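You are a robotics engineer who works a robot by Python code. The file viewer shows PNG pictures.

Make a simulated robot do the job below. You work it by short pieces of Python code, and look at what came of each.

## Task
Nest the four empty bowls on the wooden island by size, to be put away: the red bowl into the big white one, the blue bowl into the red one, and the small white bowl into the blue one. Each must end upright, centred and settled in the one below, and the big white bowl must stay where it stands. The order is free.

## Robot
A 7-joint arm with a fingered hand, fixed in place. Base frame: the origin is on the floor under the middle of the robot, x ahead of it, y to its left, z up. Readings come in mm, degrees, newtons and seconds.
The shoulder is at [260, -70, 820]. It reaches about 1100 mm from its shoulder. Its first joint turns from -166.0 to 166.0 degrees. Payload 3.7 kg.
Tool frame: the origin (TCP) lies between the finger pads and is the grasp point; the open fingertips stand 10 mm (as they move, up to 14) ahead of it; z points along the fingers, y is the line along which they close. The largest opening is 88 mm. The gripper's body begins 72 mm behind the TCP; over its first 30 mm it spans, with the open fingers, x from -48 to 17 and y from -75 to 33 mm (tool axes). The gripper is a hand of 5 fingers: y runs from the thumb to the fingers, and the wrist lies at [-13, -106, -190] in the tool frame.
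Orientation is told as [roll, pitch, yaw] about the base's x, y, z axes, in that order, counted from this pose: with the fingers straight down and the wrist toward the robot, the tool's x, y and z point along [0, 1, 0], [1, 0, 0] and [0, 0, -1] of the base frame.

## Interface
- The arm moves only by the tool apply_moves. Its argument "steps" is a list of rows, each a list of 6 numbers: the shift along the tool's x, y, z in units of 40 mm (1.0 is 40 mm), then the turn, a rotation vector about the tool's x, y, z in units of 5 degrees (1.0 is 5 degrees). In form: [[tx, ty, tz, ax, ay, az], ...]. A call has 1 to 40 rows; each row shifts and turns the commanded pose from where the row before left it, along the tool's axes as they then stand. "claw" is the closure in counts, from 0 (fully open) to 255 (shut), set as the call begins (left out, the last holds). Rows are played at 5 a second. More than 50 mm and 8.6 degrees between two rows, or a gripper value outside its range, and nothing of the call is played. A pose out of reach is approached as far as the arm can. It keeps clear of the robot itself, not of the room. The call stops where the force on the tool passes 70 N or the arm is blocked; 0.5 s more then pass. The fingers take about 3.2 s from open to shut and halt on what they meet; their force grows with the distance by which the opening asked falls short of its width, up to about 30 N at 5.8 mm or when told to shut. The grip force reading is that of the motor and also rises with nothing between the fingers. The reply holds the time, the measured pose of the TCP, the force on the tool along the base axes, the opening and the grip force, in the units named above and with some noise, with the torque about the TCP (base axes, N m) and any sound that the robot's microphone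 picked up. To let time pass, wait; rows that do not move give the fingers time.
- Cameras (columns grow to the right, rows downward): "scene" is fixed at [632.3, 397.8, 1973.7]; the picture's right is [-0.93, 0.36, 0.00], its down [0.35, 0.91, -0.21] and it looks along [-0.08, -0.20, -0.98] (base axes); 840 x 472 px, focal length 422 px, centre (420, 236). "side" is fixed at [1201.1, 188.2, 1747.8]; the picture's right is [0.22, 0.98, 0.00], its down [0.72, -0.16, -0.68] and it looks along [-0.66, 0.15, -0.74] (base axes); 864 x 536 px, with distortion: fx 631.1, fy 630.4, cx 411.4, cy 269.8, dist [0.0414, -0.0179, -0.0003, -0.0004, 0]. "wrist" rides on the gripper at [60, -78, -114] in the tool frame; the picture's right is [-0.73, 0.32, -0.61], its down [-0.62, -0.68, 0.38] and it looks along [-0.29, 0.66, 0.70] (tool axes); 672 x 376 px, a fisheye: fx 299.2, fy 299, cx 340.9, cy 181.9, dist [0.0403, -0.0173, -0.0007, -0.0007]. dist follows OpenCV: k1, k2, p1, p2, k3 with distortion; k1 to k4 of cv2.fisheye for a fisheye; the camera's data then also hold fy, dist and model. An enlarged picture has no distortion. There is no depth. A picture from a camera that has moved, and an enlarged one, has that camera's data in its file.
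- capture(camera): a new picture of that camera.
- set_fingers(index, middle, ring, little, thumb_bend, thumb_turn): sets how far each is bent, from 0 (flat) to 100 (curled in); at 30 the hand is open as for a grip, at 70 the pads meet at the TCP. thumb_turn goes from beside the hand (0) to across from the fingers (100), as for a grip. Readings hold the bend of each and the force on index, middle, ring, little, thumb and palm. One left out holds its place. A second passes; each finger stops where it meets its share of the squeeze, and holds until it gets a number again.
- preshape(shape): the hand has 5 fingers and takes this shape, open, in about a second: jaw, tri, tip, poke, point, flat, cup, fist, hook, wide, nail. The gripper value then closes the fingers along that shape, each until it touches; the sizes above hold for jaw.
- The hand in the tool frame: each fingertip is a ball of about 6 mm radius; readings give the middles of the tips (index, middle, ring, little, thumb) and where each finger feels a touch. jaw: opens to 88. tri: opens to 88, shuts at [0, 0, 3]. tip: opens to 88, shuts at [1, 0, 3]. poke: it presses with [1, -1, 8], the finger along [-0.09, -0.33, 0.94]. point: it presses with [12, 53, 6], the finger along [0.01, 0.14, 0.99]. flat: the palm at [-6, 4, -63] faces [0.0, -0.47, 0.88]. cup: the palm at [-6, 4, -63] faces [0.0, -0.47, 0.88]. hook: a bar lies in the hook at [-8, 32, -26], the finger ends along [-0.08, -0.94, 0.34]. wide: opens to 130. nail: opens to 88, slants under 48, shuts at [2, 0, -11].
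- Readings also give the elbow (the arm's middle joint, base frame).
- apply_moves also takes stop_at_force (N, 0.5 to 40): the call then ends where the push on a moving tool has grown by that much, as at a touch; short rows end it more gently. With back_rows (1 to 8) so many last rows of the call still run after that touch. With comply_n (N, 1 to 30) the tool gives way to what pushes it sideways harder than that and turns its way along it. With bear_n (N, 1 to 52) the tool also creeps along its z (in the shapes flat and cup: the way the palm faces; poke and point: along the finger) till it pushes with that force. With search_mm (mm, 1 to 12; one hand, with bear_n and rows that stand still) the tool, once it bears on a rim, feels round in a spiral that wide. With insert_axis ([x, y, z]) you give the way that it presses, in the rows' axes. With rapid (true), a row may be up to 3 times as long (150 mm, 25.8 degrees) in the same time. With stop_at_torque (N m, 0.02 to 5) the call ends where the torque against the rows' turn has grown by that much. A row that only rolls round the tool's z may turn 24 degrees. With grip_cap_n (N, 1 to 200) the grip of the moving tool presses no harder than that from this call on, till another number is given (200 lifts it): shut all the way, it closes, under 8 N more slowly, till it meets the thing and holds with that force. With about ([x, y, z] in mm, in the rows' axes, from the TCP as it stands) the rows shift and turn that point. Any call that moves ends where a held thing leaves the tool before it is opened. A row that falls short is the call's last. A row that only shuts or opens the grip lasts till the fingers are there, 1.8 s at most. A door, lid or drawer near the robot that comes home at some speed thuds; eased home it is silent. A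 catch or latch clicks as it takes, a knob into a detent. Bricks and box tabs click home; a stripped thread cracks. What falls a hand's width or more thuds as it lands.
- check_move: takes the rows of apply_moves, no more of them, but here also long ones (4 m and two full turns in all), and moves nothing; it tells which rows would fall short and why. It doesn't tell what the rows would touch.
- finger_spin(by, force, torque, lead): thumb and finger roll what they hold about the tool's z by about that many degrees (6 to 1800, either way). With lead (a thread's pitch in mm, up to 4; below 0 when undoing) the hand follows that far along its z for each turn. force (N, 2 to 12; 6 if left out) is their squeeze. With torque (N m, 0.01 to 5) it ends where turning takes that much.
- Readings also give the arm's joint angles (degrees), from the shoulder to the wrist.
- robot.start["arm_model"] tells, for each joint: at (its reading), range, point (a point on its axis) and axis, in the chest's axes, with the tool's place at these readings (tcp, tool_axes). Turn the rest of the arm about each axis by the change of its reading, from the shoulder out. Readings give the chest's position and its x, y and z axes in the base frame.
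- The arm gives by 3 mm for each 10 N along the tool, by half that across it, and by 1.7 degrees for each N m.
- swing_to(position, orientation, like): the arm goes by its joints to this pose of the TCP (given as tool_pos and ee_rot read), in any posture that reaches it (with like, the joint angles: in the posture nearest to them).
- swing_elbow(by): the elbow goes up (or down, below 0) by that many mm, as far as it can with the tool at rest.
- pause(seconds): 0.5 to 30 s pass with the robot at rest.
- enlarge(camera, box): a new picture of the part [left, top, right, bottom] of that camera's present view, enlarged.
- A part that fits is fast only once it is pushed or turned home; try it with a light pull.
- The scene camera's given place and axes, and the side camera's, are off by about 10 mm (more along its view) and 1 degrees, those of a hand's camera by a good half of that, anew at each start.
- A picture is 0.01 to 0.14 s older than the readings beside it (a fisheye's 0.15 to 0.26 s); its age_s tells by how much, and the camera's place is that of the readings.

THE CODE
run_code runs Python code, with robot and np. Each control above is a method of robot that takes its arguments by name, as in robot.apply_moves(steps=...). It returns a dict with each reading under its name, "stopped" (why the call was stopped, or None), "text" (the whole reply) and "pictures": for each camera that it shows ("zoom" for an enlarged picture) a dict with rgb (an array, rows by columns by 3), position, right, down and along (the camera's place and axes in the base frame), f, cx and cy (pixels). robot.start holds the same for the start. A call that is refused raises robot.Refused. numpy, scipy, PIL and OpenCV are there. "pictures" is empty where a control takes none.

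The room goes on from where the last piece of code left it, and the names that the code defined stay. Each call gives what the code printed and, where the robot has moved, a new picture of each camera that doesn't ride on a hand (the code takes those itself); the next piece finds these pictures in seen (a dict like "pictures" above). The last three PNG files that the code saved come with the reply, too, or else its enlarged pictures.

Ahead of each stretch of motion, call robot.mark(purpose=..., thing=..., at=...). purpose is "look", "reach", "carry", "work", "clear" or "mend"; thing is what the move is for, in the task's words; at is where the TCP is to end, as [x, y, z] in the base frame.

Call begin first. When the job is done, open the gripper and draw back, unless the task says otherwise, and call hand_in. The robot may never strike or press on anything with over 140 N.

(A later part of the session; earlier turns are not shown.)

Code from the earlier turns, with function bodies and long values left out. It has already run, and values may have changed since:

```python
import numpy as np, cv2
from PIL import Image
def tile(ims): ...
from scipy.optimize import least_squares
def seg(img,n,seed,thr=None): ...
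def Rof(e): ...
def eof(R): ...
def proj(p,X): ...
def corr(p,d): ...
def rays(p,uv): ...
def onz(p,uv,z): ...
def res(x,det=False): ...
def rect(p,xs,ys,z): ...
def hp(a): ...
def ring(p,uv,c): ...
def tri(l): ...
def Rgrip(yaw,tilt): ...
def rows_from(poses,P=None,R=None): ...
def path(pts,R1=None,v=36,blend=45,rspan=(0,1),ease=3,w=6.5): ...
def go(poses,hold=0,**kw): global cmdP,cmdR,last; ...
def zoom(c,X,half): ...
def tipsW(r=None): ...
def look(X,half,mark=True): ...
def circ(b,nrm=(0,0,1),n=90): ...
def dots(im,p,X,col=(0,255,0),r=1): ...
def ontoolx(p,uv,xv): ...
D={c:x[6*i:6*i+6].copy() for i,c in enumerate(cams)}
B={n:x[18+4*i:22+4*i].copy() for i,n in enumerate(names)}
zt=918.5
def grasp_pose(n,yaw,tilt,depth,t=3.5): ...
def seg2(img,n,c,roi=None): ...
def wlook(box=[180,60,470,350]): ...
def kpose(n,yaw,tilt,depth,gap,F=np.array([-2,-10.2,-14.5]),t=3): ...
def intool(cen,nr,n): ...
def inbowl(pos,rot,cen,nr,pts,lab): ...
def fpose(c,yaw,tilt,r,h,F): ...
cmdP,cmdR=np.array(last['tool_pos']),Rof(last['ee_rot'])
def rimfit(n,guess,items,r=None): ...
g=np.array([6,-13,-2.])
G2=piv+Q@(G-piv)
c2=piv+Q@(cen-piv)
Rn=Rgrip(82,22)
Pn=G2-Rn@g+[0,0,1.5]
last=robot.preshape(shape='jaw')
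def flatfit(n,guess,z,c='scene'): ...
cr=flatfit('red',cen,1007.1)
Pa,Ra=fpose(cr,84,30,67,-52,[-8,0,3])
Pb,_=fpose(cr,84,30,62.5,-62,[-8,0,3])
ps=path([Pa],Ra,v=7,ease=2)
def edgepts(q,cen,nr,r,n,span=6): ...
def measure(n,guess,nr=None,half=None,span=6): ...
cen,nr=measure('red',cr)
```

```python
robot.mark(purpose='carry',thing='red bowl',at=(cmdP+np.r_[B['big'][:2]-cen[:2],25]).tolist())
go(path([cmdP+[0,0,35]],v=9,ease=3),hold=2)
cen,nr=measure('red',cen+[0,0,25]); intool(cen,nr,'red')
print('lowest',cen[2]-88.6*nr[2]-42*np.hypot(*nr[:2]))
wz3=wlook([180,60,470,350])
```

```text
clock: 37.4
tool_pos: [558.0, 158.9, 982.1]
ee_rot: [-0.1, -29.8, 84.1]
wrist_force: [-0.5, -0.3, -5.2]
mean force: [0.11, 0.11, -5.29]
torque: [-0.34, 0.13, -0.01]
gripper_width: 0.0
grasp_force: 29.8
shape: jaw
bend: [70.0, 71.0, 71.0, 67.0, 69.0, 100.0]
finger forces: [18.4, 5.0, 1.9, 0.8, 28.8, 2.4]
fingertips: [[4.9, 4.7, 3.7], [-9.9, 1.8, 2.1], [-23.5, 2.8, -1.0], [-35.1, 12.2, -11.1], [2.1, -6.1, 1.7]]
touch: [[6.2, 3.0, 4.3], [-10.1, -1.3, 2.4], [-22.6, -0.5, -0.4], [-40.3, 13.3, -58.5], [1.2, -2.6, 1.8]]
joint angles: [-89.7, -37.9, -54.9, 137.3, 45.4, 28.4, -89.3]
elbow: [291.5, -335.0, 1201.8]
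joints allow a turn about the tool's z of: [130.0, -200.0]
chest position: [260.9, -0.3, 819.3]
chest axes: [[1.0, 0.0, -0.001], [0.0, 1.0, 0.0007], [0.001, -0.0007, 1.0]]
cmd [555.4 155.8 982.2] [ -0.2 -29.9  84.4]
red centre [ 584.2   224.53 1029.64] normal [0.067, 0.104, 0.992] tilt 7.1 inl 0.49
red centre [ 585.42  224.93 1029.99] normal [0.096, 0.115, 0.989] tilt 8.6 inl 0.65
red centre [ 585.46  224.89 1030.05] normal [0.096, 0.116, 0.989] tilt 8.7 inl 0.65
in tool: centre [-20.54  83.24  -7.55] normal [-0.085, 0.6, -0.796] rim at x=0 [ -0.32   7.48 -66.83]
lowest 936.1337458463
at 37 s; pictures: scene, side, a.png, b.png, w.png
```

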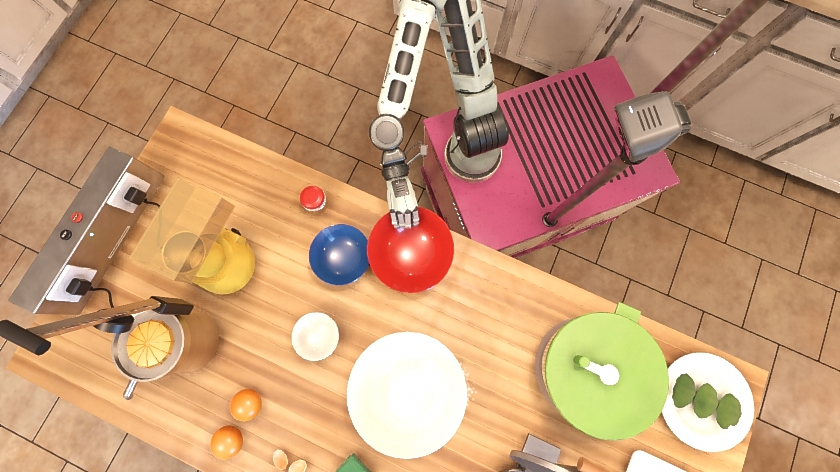

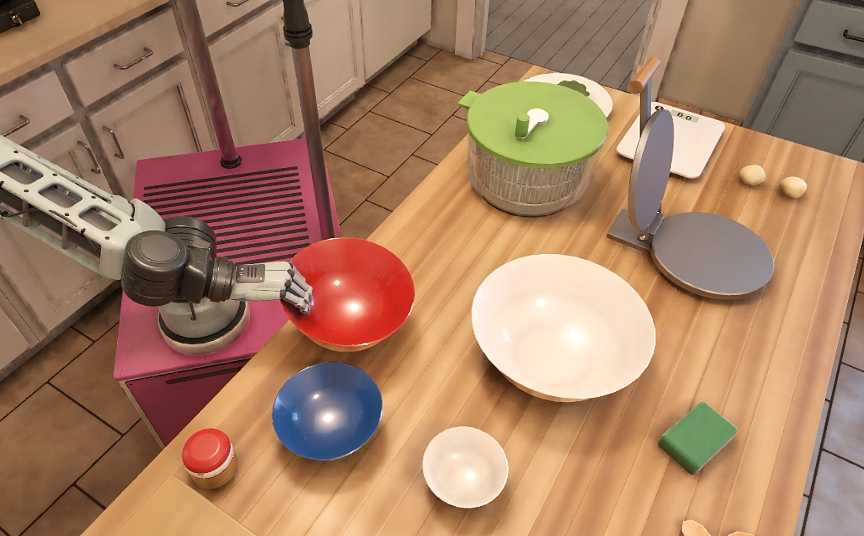

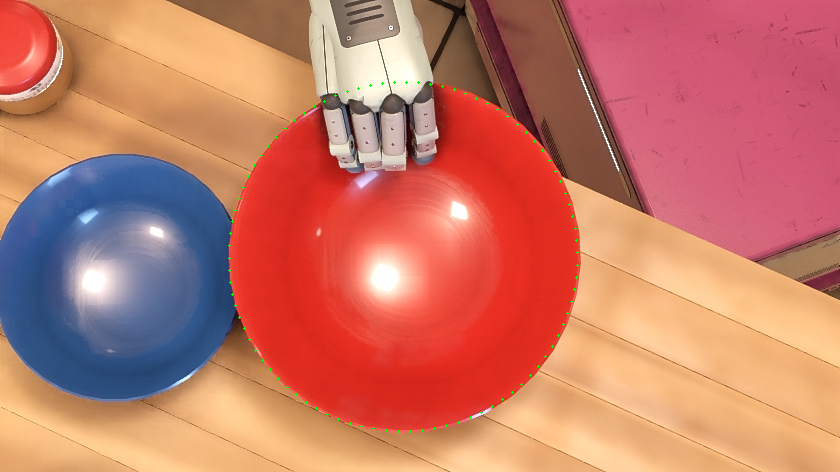

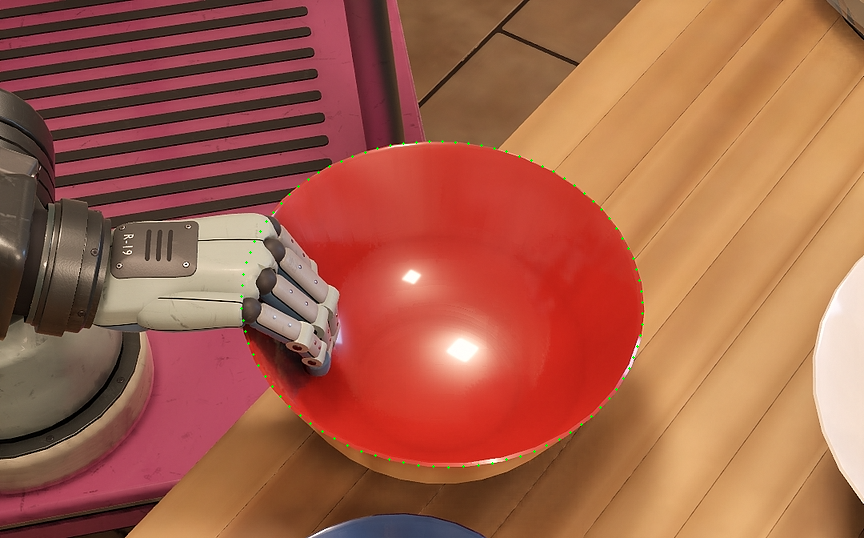

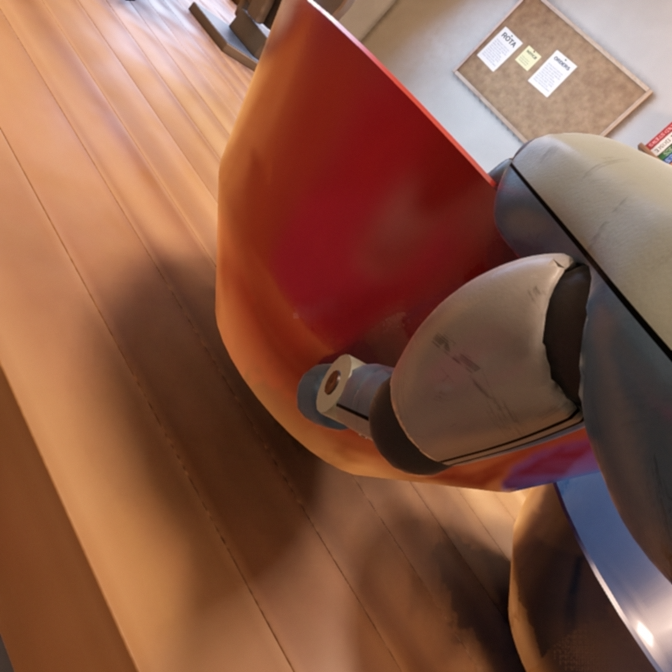

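```python
PIN={'big':np.array([(0,8),(52,8),(90,46),(120,99),(124,99)],float)}
POUT={'red':np.array([(0,0),(42,0),(45,4),(75,40),(94,88.6)],float)}
HH={'red':88.6,'blue':59.1,'small':49.3,'big':98.8}
def sdist(X,c,z0,prof):
    q=np.c_[np.linalg.norm(X[:,:2]-c[:2],axis=1),X[:,2]-z0];best=np.full(len(q),1e9)
    for a,b in zip(prof,prof[1:]):
        t=np.clip((q-a)@(b-a)/((b-a)@(b-a)),0,1);best=np.minimum(best,np.linalg.norm(q-a-np.outer(t,b-a),axis=1))
    below=(q[:,1]<np.interp(q[:,0],prof[:,0],prof[:,1]))&(q[:,0]<prof[-1,0])
    return np.where(below,-best,best)
def chain(a):
    a=np.array(a,float);return np.vstack([np.linspace(p,q,6) for p,q in zip(a,a[1:])])
TH0=chain([(2,-9,0,6),(1,-16.5,-16,7),(2,-26,-40,9),(4,-25,-60,13),(5,-24,-81,12)])
TH1=chain([(1,-16,0,6),(1,-25,-16,7),(2,-30,-41,9),(4,-27,-60,13),(5,-24,-81,12)])
def bowlpts(n,c,m):
    pr=POUT[n];pr=np.vstack([np.linspace(p,q,5) for p,q in zip(pr,pr[1:])])
    return np.vstack([circ(np.r_[c+(h-HH[n])*m,r],m,48) for r,h in pr])
def place_pose(n,ct,mt,target,zfloor,yaw,alpha,rf,dz=0,df=0):
    """tool pose: the bowl rocks on its far foot edge by alpha; flat, it is centred on target"""
    ft=ct-mt*(ct@mt);ft/=np.linalg.norm(ft)
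    f=np.array([np.cos(np.radians(yaw)),np.sin(np.radians(yaw)),0]);up=np.array([0,0,1.]);a=np.radians(alpha)
    mw=up*np.cos(a)+f*np.sin(a);fw=f*np.cos(a)-up*np.sin(a)
    R=np.c_[fw,mw,np.cross(fw,mw)]@np.c_[ft,mt,np.cross(ft,mt)].T
    return np.r_[target[:2],zfloor+dz]+f*(rf+df)-R@(ct-HH[n]*mt+rf*ft),R
ct,mt=intool(cen,nr,'red')
for al in (0,3,5,7,9,11,13):
    P,R=place_pose('red',ct,mt,B['big'],zt+8,70,al,42)
    bp=bowlpts('red',P+R@ct,R@mt);bp=bp[bp[:,2]>zt+25]
    print(al,P,eof(R),'thumb',[(sdist(P+T_[:,:3]@R.T,B['big'],zt,PIN['big'])-T_[:,3]).min().round(1) for T_ in (TH0,TH1)],'wall',sdist(bp,B['big'],zt,PIN['big']).min().round(1))
```

```text
in tool: centre [-20.54  83.24  -7.55] normal [-0.085, 0.6, -0.796] rim at x=0 [ -0.32   7.48 -66.83]
0 [676.53 455.38 957.42] [ -6.11 -36.86  87.89] thumb [np.float64(-27.0), np.float64(-28.7)] wall 9.9
3 [677.13 457.03 962.92] [ -5.   -34.    87.24] thumb [np.float64(-19.5), np.float64(-21.5)] wall 8.4
5 [677.58 458.29 966.53] [ -4.3  -32.08  86.86] thumb [np.float64(-14.6), np.float64(-16.5)] wall 7.4
7 [678.08 459.66 970.09] [ -3.63 -30.17  86.52] thumb [np.float64(-9.5), np.float64(-11.5)] wall 5.7
9 [678.63 461.15 973.6 ] [ -2.99 -28.25  86.2 ] thumb [np.float64(-4.3), np.float64(-6.3)] wall 3.9
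11 [679.21 462.75 977.05] [ -2.36 -26.33  85.92] thumb [np.float64(1.0), np.float64(-1.0)] wall 1.9
13 [679.83 464.46 980.44] [ -1.76 -24.4   85.66] thumb [np.float64(6.4), np.float64(4.1)] wall -1.6
at 37 s; pictures: none, as the robot has not moved
```

```python
Pp,Rp=place_pose('red',ct,mt,B['big'],zt+8,70,11.5,42)
robot.mark(purpose='carry',thing='red bowl',at=Pp.tolist())
over=Pp+[0,0,50]
ps=path([[cmdP[0]-2,cmdP[1]+10,1085],[600,270,1108],np.r_[Pp[:2],1108],over],Rp,v=26,blend=45,rspan=(0.1,.8),ease=4)
cl=[]
for p,r in ps:
    bp=bowlpts('red',p+r@ct,r@mt)
    dblue=np.min(np.linalg.norm(bp[:,None]-circ(B['blue'])[None],axis=2))
    cl.append((sdist(bp,B['big'],zt,PIN['big']).min().round(),(sdist(p+TH0[:,:3]@r.T,B['big'],zt,PIN['big'])-TH0[:,3]).min().round(),dblue.round()))
cl=np.array(cl);print(len(ps),cl.T)
if cl[:,:2].min()>18:
    go(ps,hold=2)
    Rl=Rof(last['ee_rot']);Pl=np.array(last['tool_pos'])
    cen,nr=measure('red',Pl+Rl@ct); ct,mt=intool(cen,nr,'red')
    wz5=wlook([180,60,470,350])
```

```text
22 [[ 98.  99. 102. 112. 116. 109.  94.  81.  68.  53.  42.  42.  46.  50.  55.  63.  76.  69.  48.  37.  31.  27.]
 [267. 264. 262. 261. 256. 242. 222. 200. 179. 159. 138. 119. 102.  89.  82.  81.  83.  80.  63.  48.  38.  33.]
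 [ 26.  32.  45.  63.  80.  92.  99. 107. 116. 126. 137. 149. 164. 179. 196. 214. 231. 238. 231. 223. 219. 218.]]
clock: 43.0
tool_pos: [679.8, 464.0, 1028.4]
ee_rot: [-2.1, -25.9, 85.4]
wrist_force: [0.5, 0.5, -4.4]
mean force: [0.19, -0.24, -4.97]
torque: [-0.34, 0.15, -0.01]
gripper_width: 0.0
grasp_force: 30.4
shape: jaw
bend: [69.0, 71.0, 71.0, 70.0, 69.0, 100.0]
finger forces: [19.7, 2.8, 4.1, 2.6, 32.2, 1.5]
fingertips: [[4.1, 5.4, 3.2], [-8.6, 3.0, 1.7], [-24.0, 1.8, 0.9], [-35.0, 8.8, -10.9], [1.1, -6.0, 2.7]]
touch: [[6.1, 2.7, 3.8], [-8.8, -1.2, 2.3], [-24.3, -1.8, 0.7], [-40.7, 12.6, -58.8], [-1.4, -4.3, 1.5]]
joint angles: [-86.9, 20.5, -58.9, 98.6, 88.0, 55.4, -96.8]
elbow: [302.3, 112.1, 1247.6]
joints allow a turn about the tool's z of: [60.0, -120.0]
chest position: [261.3, 0.4, 819.4]
chest axes: [[1.0, 0.0, -0.0011], [0.0, 1.0, -0.0006], [0.0011, 0.0006, 1.0]]
cmd [ 679.36  463.17 1027.91] [ -2.21 -25.85  85.85]
red centre [ 706.17  533.89 1072.33] normal [0.049, 0.194, 0.98] tilt 11.5 inl 0.51
red centre [ 706.29  533.79 1073.45] normal [0.05, 0.188, 0.981] tilt 11.2 inl 0.77
red centre [ 706.25  533.71 1073.49] normal [0.05, 0.188, 0.981] tilt 11.2 inl 0.82
in tool: centre [-21.1   84.11  -8.52] normal [-0.064, 0.601, -0.797] rim at x=0 [  0.41   8.36 -67.36]
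at 43 s; pictures: scene, side, a.png, b.png, w.png
```

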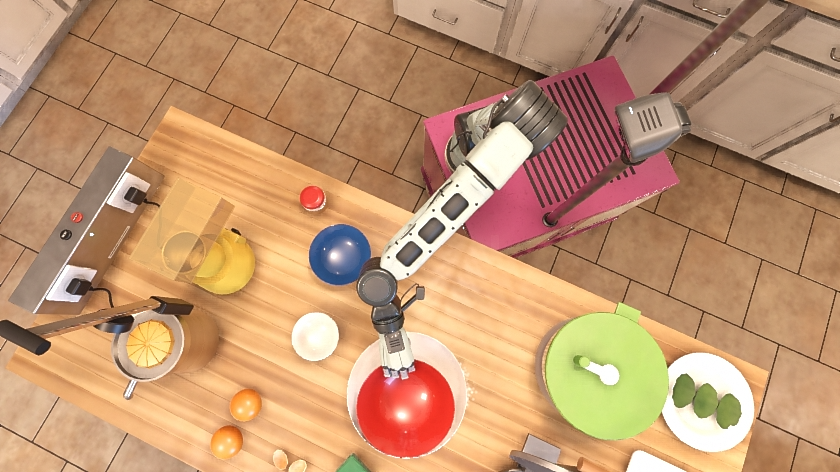

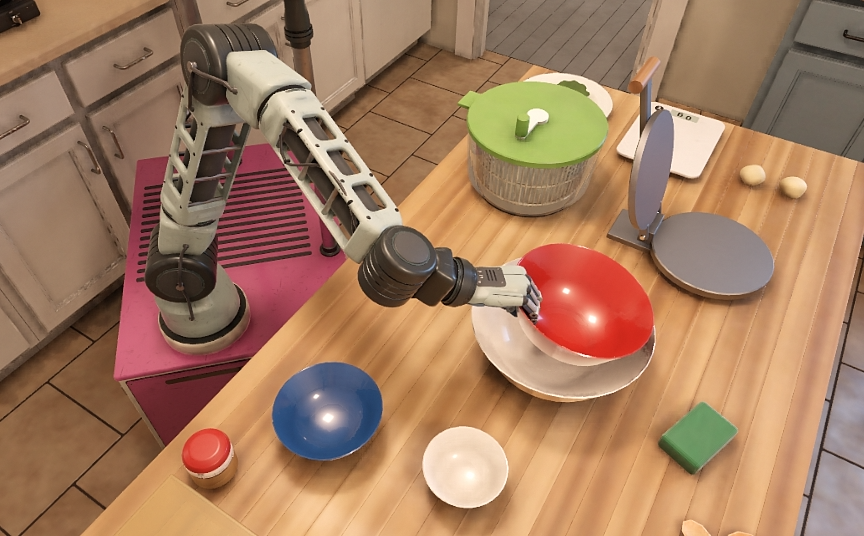

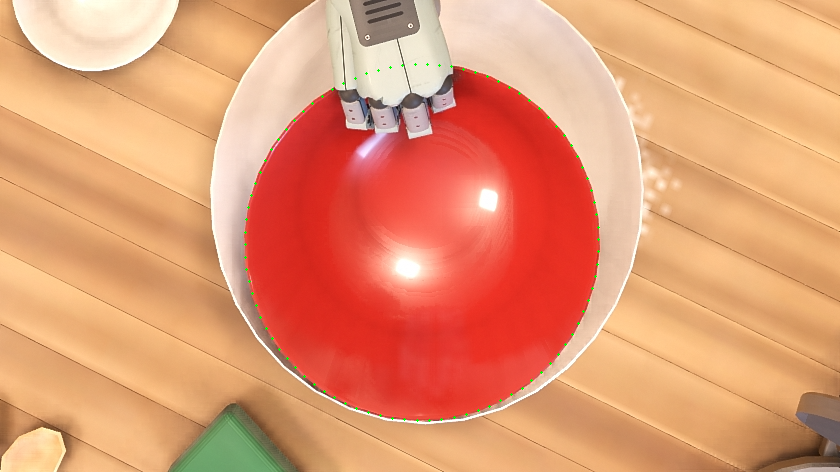

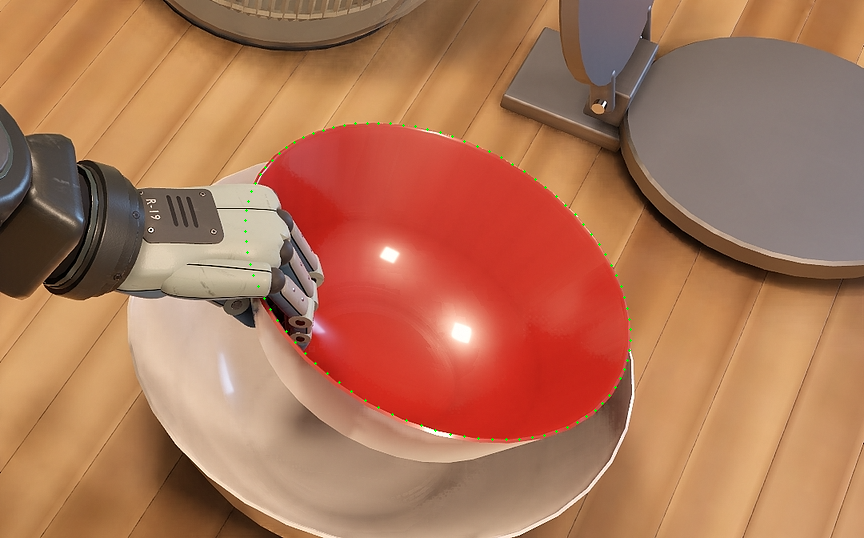

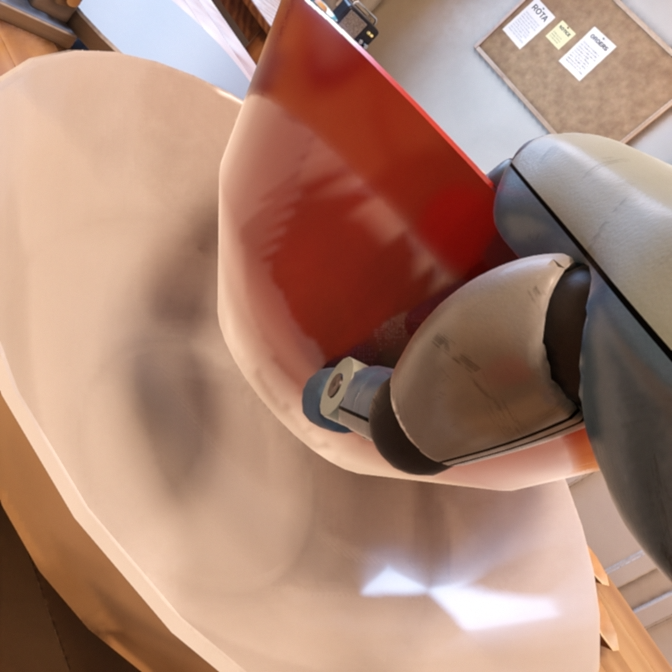

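```python
Rl=Rof(last['ee_rot']);Pl=np.array(last['tool_pos'])
q=corr(wz5,D['wrist'])
for lab,ip,mc in (('shut',(337,384),(412,430)),('57',(311,452),(405,470))):
    print(lab,ontoolx(q,ip,8.5),ontoolx(q,mc,3))
Pr=onz(q,np.array([[0,76],[40,56],[120,51],[180,70],[240,100],[0,378],[30,445],[70,522],[140,612],[195,668]]),B['big'][2])
print('big rim radial err from wrist',np.linalg.norm(Pr[:,:2]-B['big'][:2],axis=1)-B['big'][3])
Pp,Rp=place_pose('red',ct,mt,B['big'],zt+8,72,11.5,42); print(Pp,eof(Rp))
off=(Pl-cmdP)*[1,1,0]
go(path([Pp-off+[0,0,-8]],Rp,v=5,ease=2,rspan=(0,.6)),stop_at_force=2.0)
Rl=Rof(last['ee_rot']);Pl=np.array(last['tool_pos'])
cen,nr=measure('red',Pl+Rl@ct,Rl@mt); intool(cen,nr,'red')
print('foot',cen-88.6*nr-B['big'][:3],'lowest',cen[2]-88.6*nr[2]-42*np.hypot(*nr[:2])-zt)
wz5=wlook([180,60,470,350])
```

```text
shut [  8.5  -15.54 -18.21] [  3.   -28.9  -42.84]
57 [  8.5  -32.43 -20.29] [  3.  -36.8 -44.5]
big rim radial err from wrist [-2.79 -3.15 -2.11 -2.82 -3.2  -2.5  -1.81 -0.48  0.07  0.38]
[680.97 461.84 977.04] [ -0.58 -25.95  88.31]
clock: 46.0
tool_pos: [681.2, 461.5, 983.0]
ee_rot: [-0.2, -26.4, 87.8]
wrist_force: [0.2, 0.4, -4.0]
torque: [-0.23, 0.07, 0.0]
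gripper_width: 0.0
grasp_force: 29.8
shape: jaw
bend: [69.0, 71.0, 71.0, 70.0, 69.0, 100.0]
finger forces: [18.6, 2.5, 5.0, 1.9, 30.9, 1.4]
fingertips: [[4.1, 5.4, 3.2], [-8.6, 2.8, 3.8], [-23.0, 3.0, 0.8], [-35.2, 9.5, -12.8], [-0.2, -6.5, 2.3]]
touch: [[6.5, 2.8, 4.6], [-9.0, -1.3, 2.5], [-23.1, -0.7, 1.0], [-41.4, 13.9, -58.7], [-0.8, -4.3, 0.8]]
joint angles: [-83.0, 23.8, -56.4, 101.8, 93.3, 60.6, -104.1]
elbow: [318.7, 130.6, 1239.3]
joints allow a turn about the tool's z of: [70.0, -110.0]
chest position: [261.3, 0.4, 819.4]
chest axes: [[1.0, 0.0, -0.0011], [0.0, 1.0, -0.0006], [0.0011, 0.0006, 1.0]]
stopped in row 12: the force on the tool changed by as much as was asked; the commanded pose now lies on the row's line, as far along as the tool got
cmd [681.2 461.5 983. ] [ -0.2 -26.4  87.8]
red centre [ 702.45  531.   1026.55] normal [0.06, 0.169, 0.984] tilt 10.3 inl 0.81
red centre [ 702.82  531.03 1025.43] normal [0.07, 0.161, 0.984] tilt 10.1 inl 0.87
in tool: centre [-18.96  81.84  -6.68] normal [-0.067, 0.584, -0.809] rim at x=0 [ -0.16   4.38 -64.21]
foot [ -1.78   1.34 -79.1 ] lowest 12.328057587718376
at 46 s; pictures: scene, side, a.png, b.png, w.png
```

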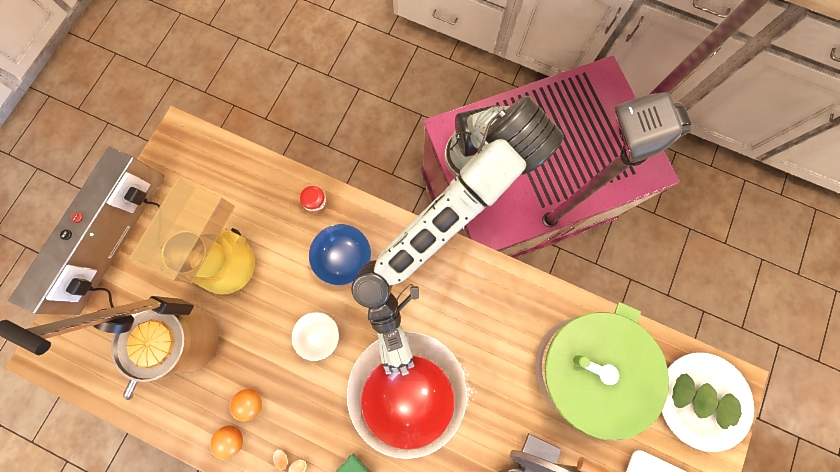

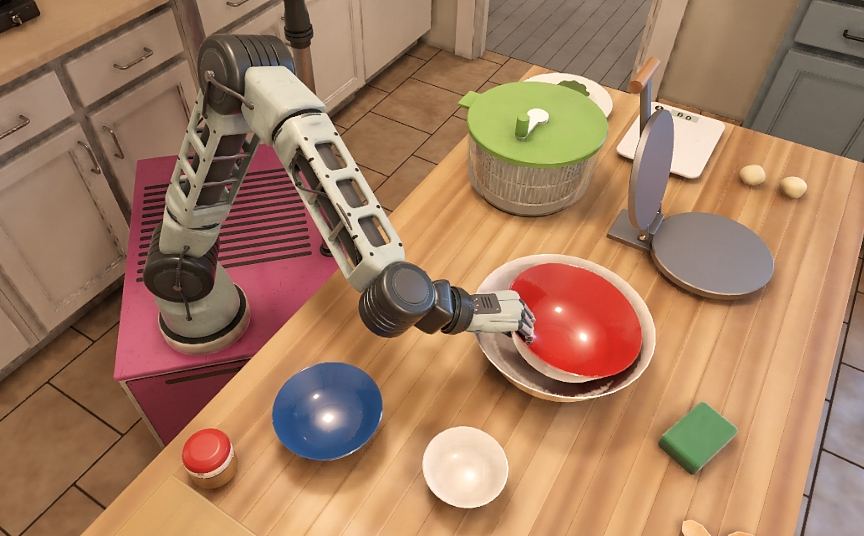

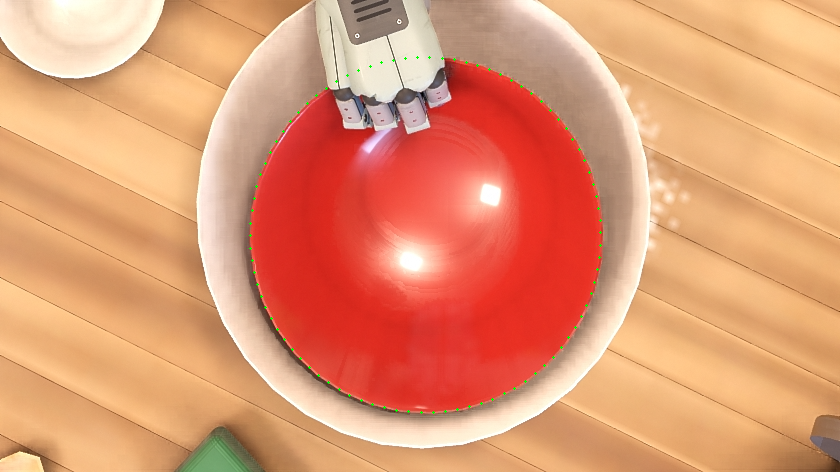

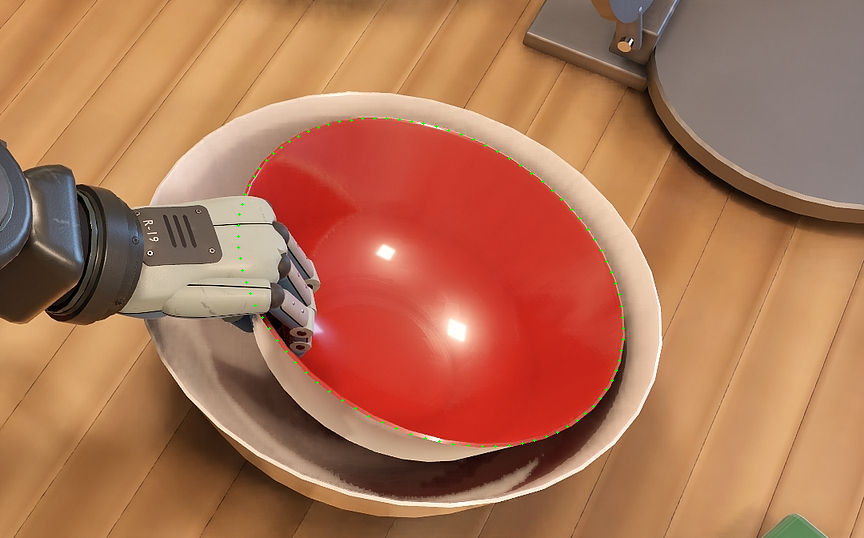

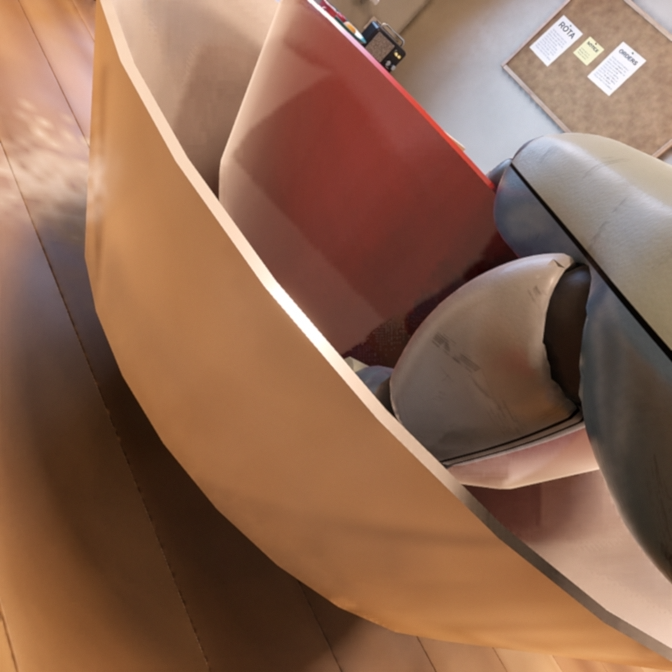

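```python
PIN['big']=np.array([(0,12),(54,12),(91,46),(121,99),(126,99)],float)
TH0=chain([(0,-9,1,6),(1,-16,-18,7),(2,-29,-43,9),(4,-26,-60,13),(5,-24,-81,12)])
TH1=chain([(0,-23,1.5,6),(1,-32.4,-20,7),(2,-36.8,-44.5,9),(4,-31,-61,13),(5,-24,-81,12)])
FI1=np.array([[5,21.6,4],[-9,21,3],[-23,22,0],[-35,23,-10.]])
def rest_alpha(n,X,rad,c,zf,f,rf):
    up=np.array([0,0,1.]);piv=np.r_[c[:2],zf]+f*rf
    for al in np.arange(0,25,.25):
        a=np.radians(al);m=up*np.cos(a)+f*np.sin(a);fw=f*np.cos(a)-up*np.sin(a)
        M=np.c_[fw,np.cross(m,fw),m];Y=(X-(piv-rf*fw))@M
        if (abs(sdist(Y,np.zeros(2),0,POUT[n]))>rad).all() and (sdist(Y,np.zeros(2),0,POUT[n])[0]<0 or Y[0,2]>HH[n] or np.hypot(*Y[0,:2])>POUT[n][-1,0]): return al,M,piv-rf*fw
    return 99,M,piv
fdir=np.r_[nr[:2],0]/np.hypot(*nr[:2])
def evalp(P,R,T_):
    X=P+T_[:,:3]@R.T;al,M,o=rest_alpha('red',X,T_[:,3],B['big'],zt+12,fdir,42)
    return round((sdist(X,B['big'],zt,PIN['big'])-T_[:,3]).min(),1),al,round(sdist((P+FI1@R.T-o)@M,np.zeros(2),0,POUT['red']).min()-8,1)
print(evalp(cmdP,cmdR,TH0),evalp(cmdP,cmdR,TH1))
fy=np.r_[B['big'][:2]-cmdP[:2],0];fy/=np.linalg.norm(fy)
for tilt in (26,20,14):
    print('tilt',tilt)
    for dz in (0,5,10,20,30):
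        print(dz,[(dr,)+tuple(float(v) for v in evalp(cmdP-fy*dr+[0,0,dz],Rgrip(87.8,tilt),TH1)) for dr in (-5,0,5,10,15,20)])
```

```text
(np.float64(3.6), np.float64(11.5), np.float64(12.9)) (np.float64(-3.7), np.float64(3.25), np.float64(26.1))
tilt 26
0 [(-5, 1.0, 5.75, 26.0), (0, -3.3, 3.25, 26.1), (5, -7.7, 0.75, 26.5), (10, -12.0, 0.0, 23.2), (15, -16.3, 0.0, 18.7), (20, -19.7, 0.0, 14.1)]
5 [(-5, 3.5, 7.25, 26.4), (0, -0.9, 5.0, 26.1), (5, -5.2, 1.75, 26.9), (10, -9.5, 0.0, 25.1), (15, -13.8, 0.0, 20.5), (20, -17.2, 0.0, 15.9)]
10 [(-5, 5.9, 8.75, 26.5), (0, 1.6, 6.25, 26.2), (5, -2.7, 3.0, 26.6), (10, -7.1, 0.0, 26.9), (15, -10.4, 0.0, 22.3), (20, -13.8, 0.0, 17.7)]
20 [(-5, 10.8, 11.25, 25.4), (0, 6.7, 8.0, 25.9), (5, 3.0, 5.0, 26.2), (10, -0.9, 2.0, 26.9), (15, -4.5, 0.0, 26.0), (20, -7.9, 0.0, 21.4)]
30 [(-5, 17.0, 12.5, 25.0), (0, 13.2, 9.5, 25.5), (5, 9.4, 6.5, 26.2), (10, 5.7, 3.75, 26.8), (15, 1.9, 1.25, 27.1), (20, -1.9, 0.0, 25.0)]
tilt 20
0 [(-5, 6.0, 6.0, 24.7), (0, 1.7, 3.5, 24.7), (5, -2.6, 0.5, 25.8), (10, -6.9, 0.0, 22.8), (15, -11.3, 0.0, 18.3), (20, -15.2, 0.0, 13.7)]
5 [(-5, 8.5, 7.5, 25.1), (0, 4.2, 5.0, 25.1), (5, -0.2, 1.75, 26.5), (10, -4.5, 0.0, 24.6), (15, -8.8, 0.0, 20.1), (20, -12.7, 0.0, 15.5)]
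10 [(-5, 11.0, 9.0, 25.3), (0, 6.6, 6.0, 26.3), (5, 2.3, 2.75, 26.7), (10, -1.9, 0.0, 26.5), (15, -5.9, 0.0, 21.9), (20, -9.8, 0.0, 17.3)]
20 [(-5, 16.0, 11.0, 25.8), (0, 12.0, 7.75, 26.2), (5, 7.9, 4.75, 26.4), (10, 3.8, 2.0, 26.5), (15, -0.1, 0.0, 25.6), (20, -4.4, 0.0, 21.0)]
30 [(-5, 21.8, 12.0, 26.0), (0, 17.7, 9.0, 26.3), (5, 13.6, 6.25, 26.5), (10, 9.6, 3.75, 26.5), (15, 5.4, 1.25, 26.7), (20, 1.4, 0.0, 24.6)]
tilt 14
0 [(-5, 11.1, 6.75, 22.5), (0, 6.8, 3.75, 23.1), (5, 2.4, 0.5, 24.5), (10, -1.9, 0.0, 21.6), (15, -6.2, 0.0, 17.7), (20, -10.6, 0.0, 13.1)]
5 [(-5, 13.6, 7.75, 23.7), (0, 9.2, 4.75, 24.4), (5, 4.9, 1.75, 25.6), (10, 0.6, 0.0, 24.0), (15, -3.8, 0.0, 19.5), (20, -8.1, 0.0, 14.9)]
10 [(-5, 16.0, 9.25, 23.9), (0, 11.7, 5.75, 25.6), (5, 7.3, 2.75, 26.1), (10, 3.0, 0.0, 25.9), (15, -1.3, 0.0, 21.3), (20, -5.7, 0.0, 16.7)]
20 [(-5, 20.9, 10.75, 26.0), (0, 16.6, 7.5, 26.3), (5, 12.3, 4.5, 26.4), (10, 7.9, 2.0, 26.0), (15, 3.6, 0.0, 24.9), (20, -0.7, 0.0, 20.4)]
30 [(-5, 25.9, 11.75, 26.2), (0, 21.5, 9.0, 26.1), (5, 17.2, 6.25, 26.2), (10, 12.9, 3.5, 26.5), (15, 8.5, 1.25, 26.2), (20, 4.3, 0.0, 24.0)]
at 46 s; pictures: none, as the robot has not moved
```

```python
P0=cmdP.copy()
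seq=[(0,0,25),(0,.5,22.5),(.5,1,20),(1.5,2,17.5),(3,3,15),(5,4,13),(7.5,6,12),(10.5,9,12),(14,14,12),(18,21,12),(22,31,12),(26,45,12),(30,61,12),(34,75,12),(37,83,12)]
ps=[(P0-fy*a+[0,0,b],Rgrip(87.8,t)) for a,b,t in seq]
robot.mark(purpose='clear',thing='red bowl',at=ps[-1][0].tolist())
go(ps,claw=170)
cen,nr=measure('red',np.r_[B['big'][:2],1019],np.array([0,0,1.]),half=150,span=10)
a=Image.open('a.png').copy();b=Image.open('b.png').copy()
cB,nB=measure('big',B['big'][:3],np.array([0,0,1.]))
a.save('a.png');b.save('b.png')
wz5=wlook([100,30,470,370])
```

```text
clock: 49.5
tool_pos: [670.8, 426.6, 1065.3]
ee_rot: [-0.1, -11.6, 87.8]
wrist_force: [0.0, -0.4, -0.2]
torque: [0.01, -0.01, 0.02]
gripper_width: 30.8
grasp_force: 0.0
shape: jaw
bend: [57.0, 57.0, 57.0, 57.0, 56.0, 100.0]
finger forces: [0.1, 0.0, 0.0, 0.0, 0.0, 0.0]
fingertips: [[5.9, 21.4, 2.6], [-8.7, 20.1, 3.2], [-22.6, 21.1, 0.4], [-35.8, 21.5, -9.5], [-0.2, -22.0, 1.6]]
joint angles: [-89.7, 20.7, -65.6, 89.8, 67.1, 65.9, -79.4]
elbow: [300.5, 112.1, 1249.8]
joints allow a turn about the tool's z of: [60.0, -90.0]
chest position: [261.2, 0.3, 819.4]
chest axes: [[1.0, 0.0, -0.001], [0.0, 1.0, -0.0004], [0.001, 0.0004, 1.0]]
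cmd [ 669.97  426.25 1066.  ] [  0.  -12.   87.8]
red centre [ 701.27  518.64 1018.97] normal [-0.002, -0.002, 1.0] tilt 0.1 inl 0.73
red centre [ 701.33  518.66 1018.94] normal [-0.001, -0.002, 1.0] tilt 0.1 inl 0.81
big centre [ 698.3   515.26 1019.11] normal [-0.011, 0.007, 1.0] tilt 0.7 inl 0.83
big centre [ 698.27  515.19 1019.07] normal [-0.012, 0.005, 1.0] tilt 0.7 inl 0.87
at 49 s; pictures: scene, side, a.png, b.png, w.png
```

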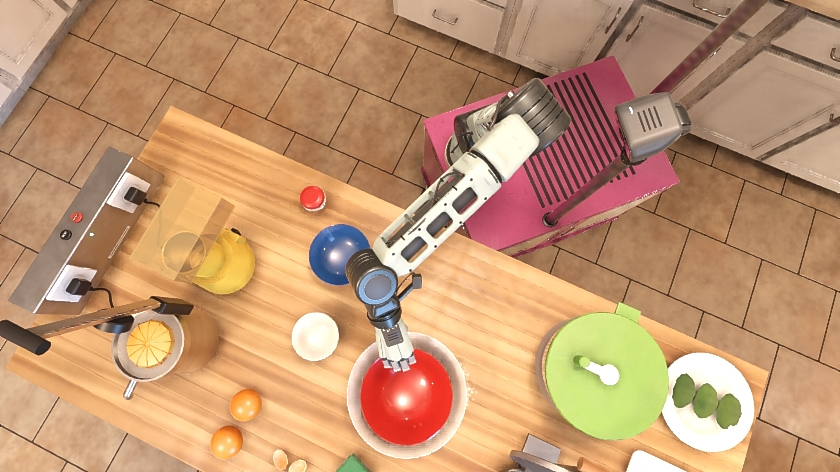

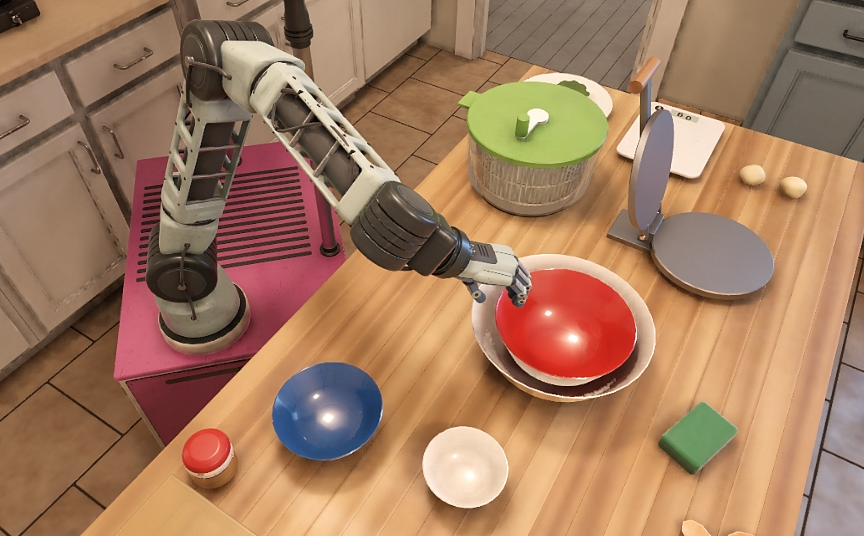

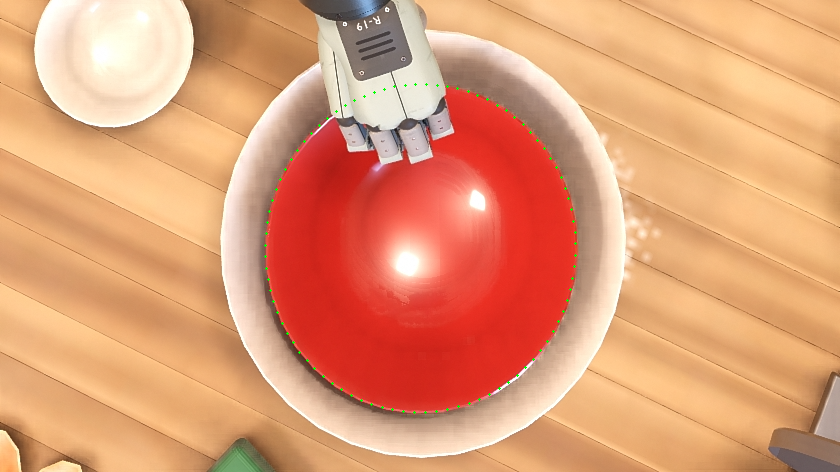

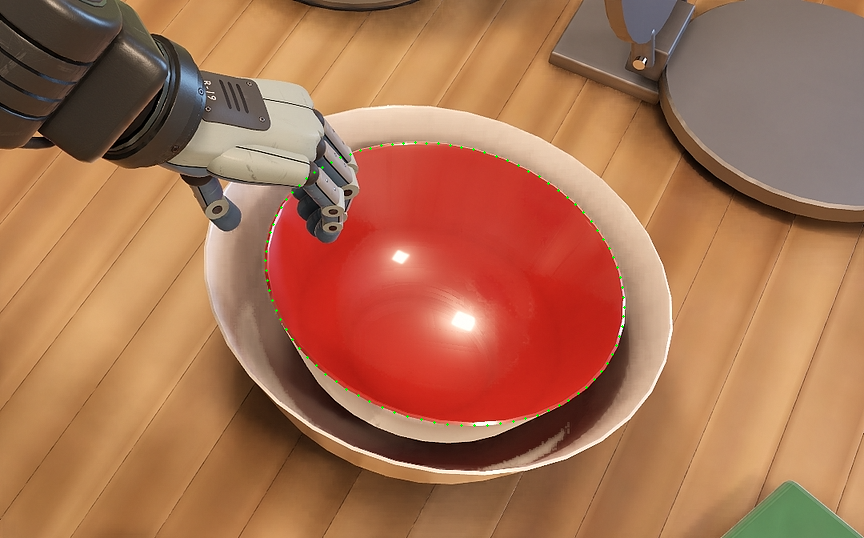

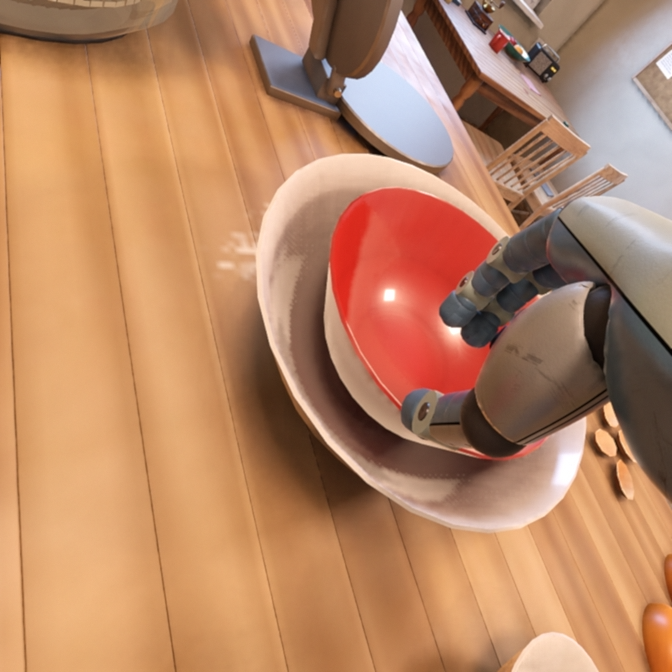

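```python
B['red'][:3]=cen
Rl=Rof(last['ee_rot']);Pl=np.array(last['tool_pos'])
Xt=Pl+Rl@np.array([0,-30,-20.])
sz=zoom('side',Xt,45); Image.fromarray(sz['rgb']).save('a.png')
wz6=wlook([260,200,400,340])
PIN['red']=np.array([(0,11),(41,11),(71,42),(91,88.6),(96,88.6)],float)
POUT['blue']=np.array([(0,0),(32,0),(34,3),(56,26),(71,59.1)],float)
zr=B['red'][2]-88.6
THK=chain([(-4,-20,3,6),(-3,-24.5,-16,7),(0,-31,-42,9),(3,-28,-60,13),(5,-24,-81,12)])
for lab,T_,tilt,r_,h_,F in (('pinch',TH0,41,58,-25,[-8,0,3]),('key',THK,20,59,-12,[-8,-9,-16])):
    P,R=fpose(B['blue'],80,tilt,r_,h_,F);c_=R.T@(B['blue'][:3]-P);m_=R.T@np.array([0,0,1.])
    print(lab,P,'thumb over table',((P+T_[:,:3]@R.T)[:,2]-T_[:,3]).min()-zt)
    for al in (0,3,6,9,12,15,18):
        P,R=place_pose('blue',c_,m_,B['red'],zr+11,75,al,32)
        bp=bowlpts('blue',P+R@c_,R@m_);bp=bp[bp[:,2]>zr+25]
        print(' ',al,P,'thumb',(sdist(P+T_[:,:3]@R.T,B['red'],zr,PIN['red'])-T_[:,3]).min().round(1),'wall',sdist(bp,B['red'],zr,PIN['red']).min().round(1))
```

```text
pinch [726.74 111.58 954.96] thumb over table 23.796732519869124
  0 [685.67 460.22 977.7 ] thumb -24.7 wall 7.2
  3 [686.19 462.18 982.49] thumb -19.9 wall 5.4
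  6 [686.78 464.38 987.17] thumb -18.7 wall 3.6
  9 [687.44 466.82 991.72] thumb -13.1 wall 0.3
  12 [688.15 469.48 996.14] thumb -10.8 wall -3.1
  15 [ 688.92  472.36 1000.4 ] thumb -3.8 wall -6.5
  18 [ 689.75  475.45 1004.5 ] thumb 3.8 wall -9.8
key [729.33 126.25 953.73] thumb over table 19.575463248823553
  0 [689.48 474.45 976.48] thumb -12.6 wall 7.2
  3 [689.98 476.33 980.5 ] thumb -6.8 wall 5.4
  6 [690.54 478.41 984.42] thumb -0.9 wall 3.6
  9 [691.15 480.68 988.21] thumb 5.2 wall 0.3
  12 [691.81 483.15 991.88] thumb 11.6 wall -3.1
  15 [692.52 485.79 995.41] thumb 17.5 wall -6.5
  18 [693.28 488.61 998.79] thumb 21.6 wall -9.8
at 49 s; pictures: a.png, w.png
```

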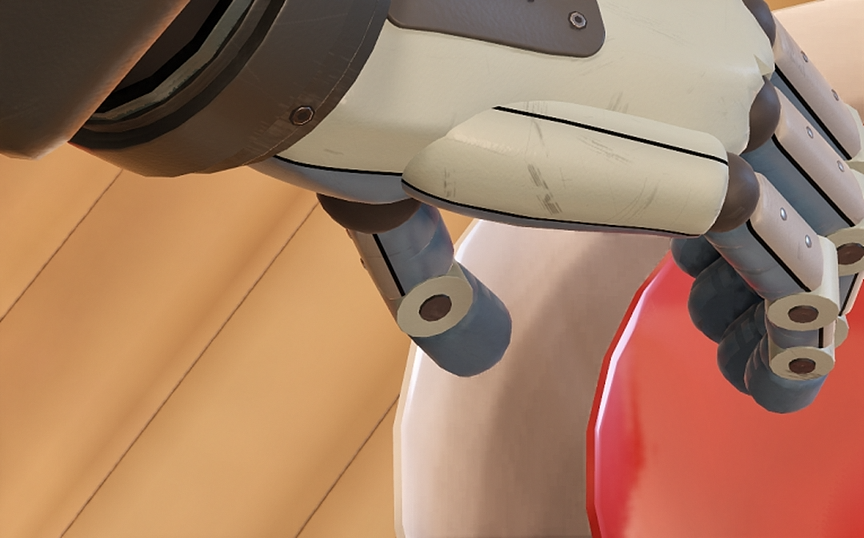

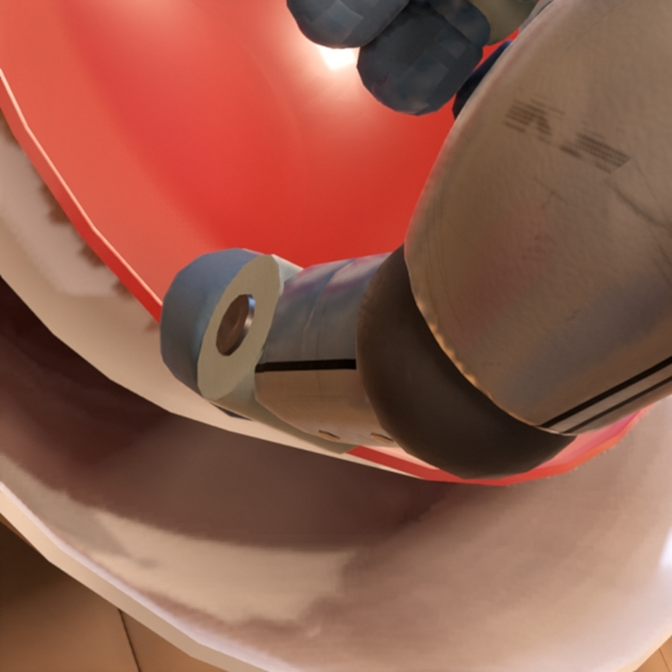

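```python
FK=[-7,-11.2,-19.5]
Pg,Rg=fpose(B['blue'],80,21,54.0,-11,FK)
Ppre,_=fpose(B['blue'],80,21,64,30,FK)
Phi,_=fpose(B['blue'],80,21,72,115,FK)
print(Pg,Ppre,Phi)
robot.mark(purpose='reach',thing='blue bowl',at=Pg.tolist())
last=robot.set_fingers(index=83,middle=84,ring=82,thumb_bend=38)
go(path([Phi,Ppre],Rg,v=36,blend=50,rspan=(0,.8)))
L6=look(cmdP+[0,20,0],110)
wz7=wlook([180,80,450,350]);q=corr(wz7,D['wrist']);im=wz7['rgb'].copy();dots(im,q,circ(B['blue']));dots(im,q,tipsW(),r=2);Image.fromarray(im).save('w.png')
```

```text
[731.79 134.47 952.5 ] [730.06 124.62 993.5 ] [ 728.67  116.74 1078.5 ]
clock: 53.9
tool_pos: [730.2, 122.9, 993.5]
ee_rot: [-0.2, -20.7, 80.5]
wrist_force: [-0.2, 0.3, 0.7]
torque: [0.04, 0.02, 0.02]
gripper_width: 20.9
grasp_force: 0.1
shape: fingers
bend: [83.0, 84.0, 82.0, 57.0, 44.0, 100.0]
finger forces: [0.0, 0.0, 0.0, 0.1, 0.1, 0.0]
fingertips: [[3.4, -13.5, -18.2], [-8.1, -10.6, -21.2], [-20.9, -11.3, -20.8], [-35.8, 21.5, -9.5], [-3.8, -42.5, 2.5]]
joint angles: [-73.2, 10.8, -77.5, 113.7, 72.3, 76.2, -112.0]
elbow: [326.7, 13.5, 1276.3]
joints allow a turn about the tool's z of: [60.0, -80.0]
chest position: [260.4, 0.4, 819.3]
chest axes: [[1.0, 0.0, -0.001], [0.0, 1.0, 0.0001], [0.001, -0.0001, 1.0]]
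cmd [730.06 124.62 993.5 ] [  0. -21.  80.]
at 54 s; pictures: scene, side, a.png, b.png, w.png
```

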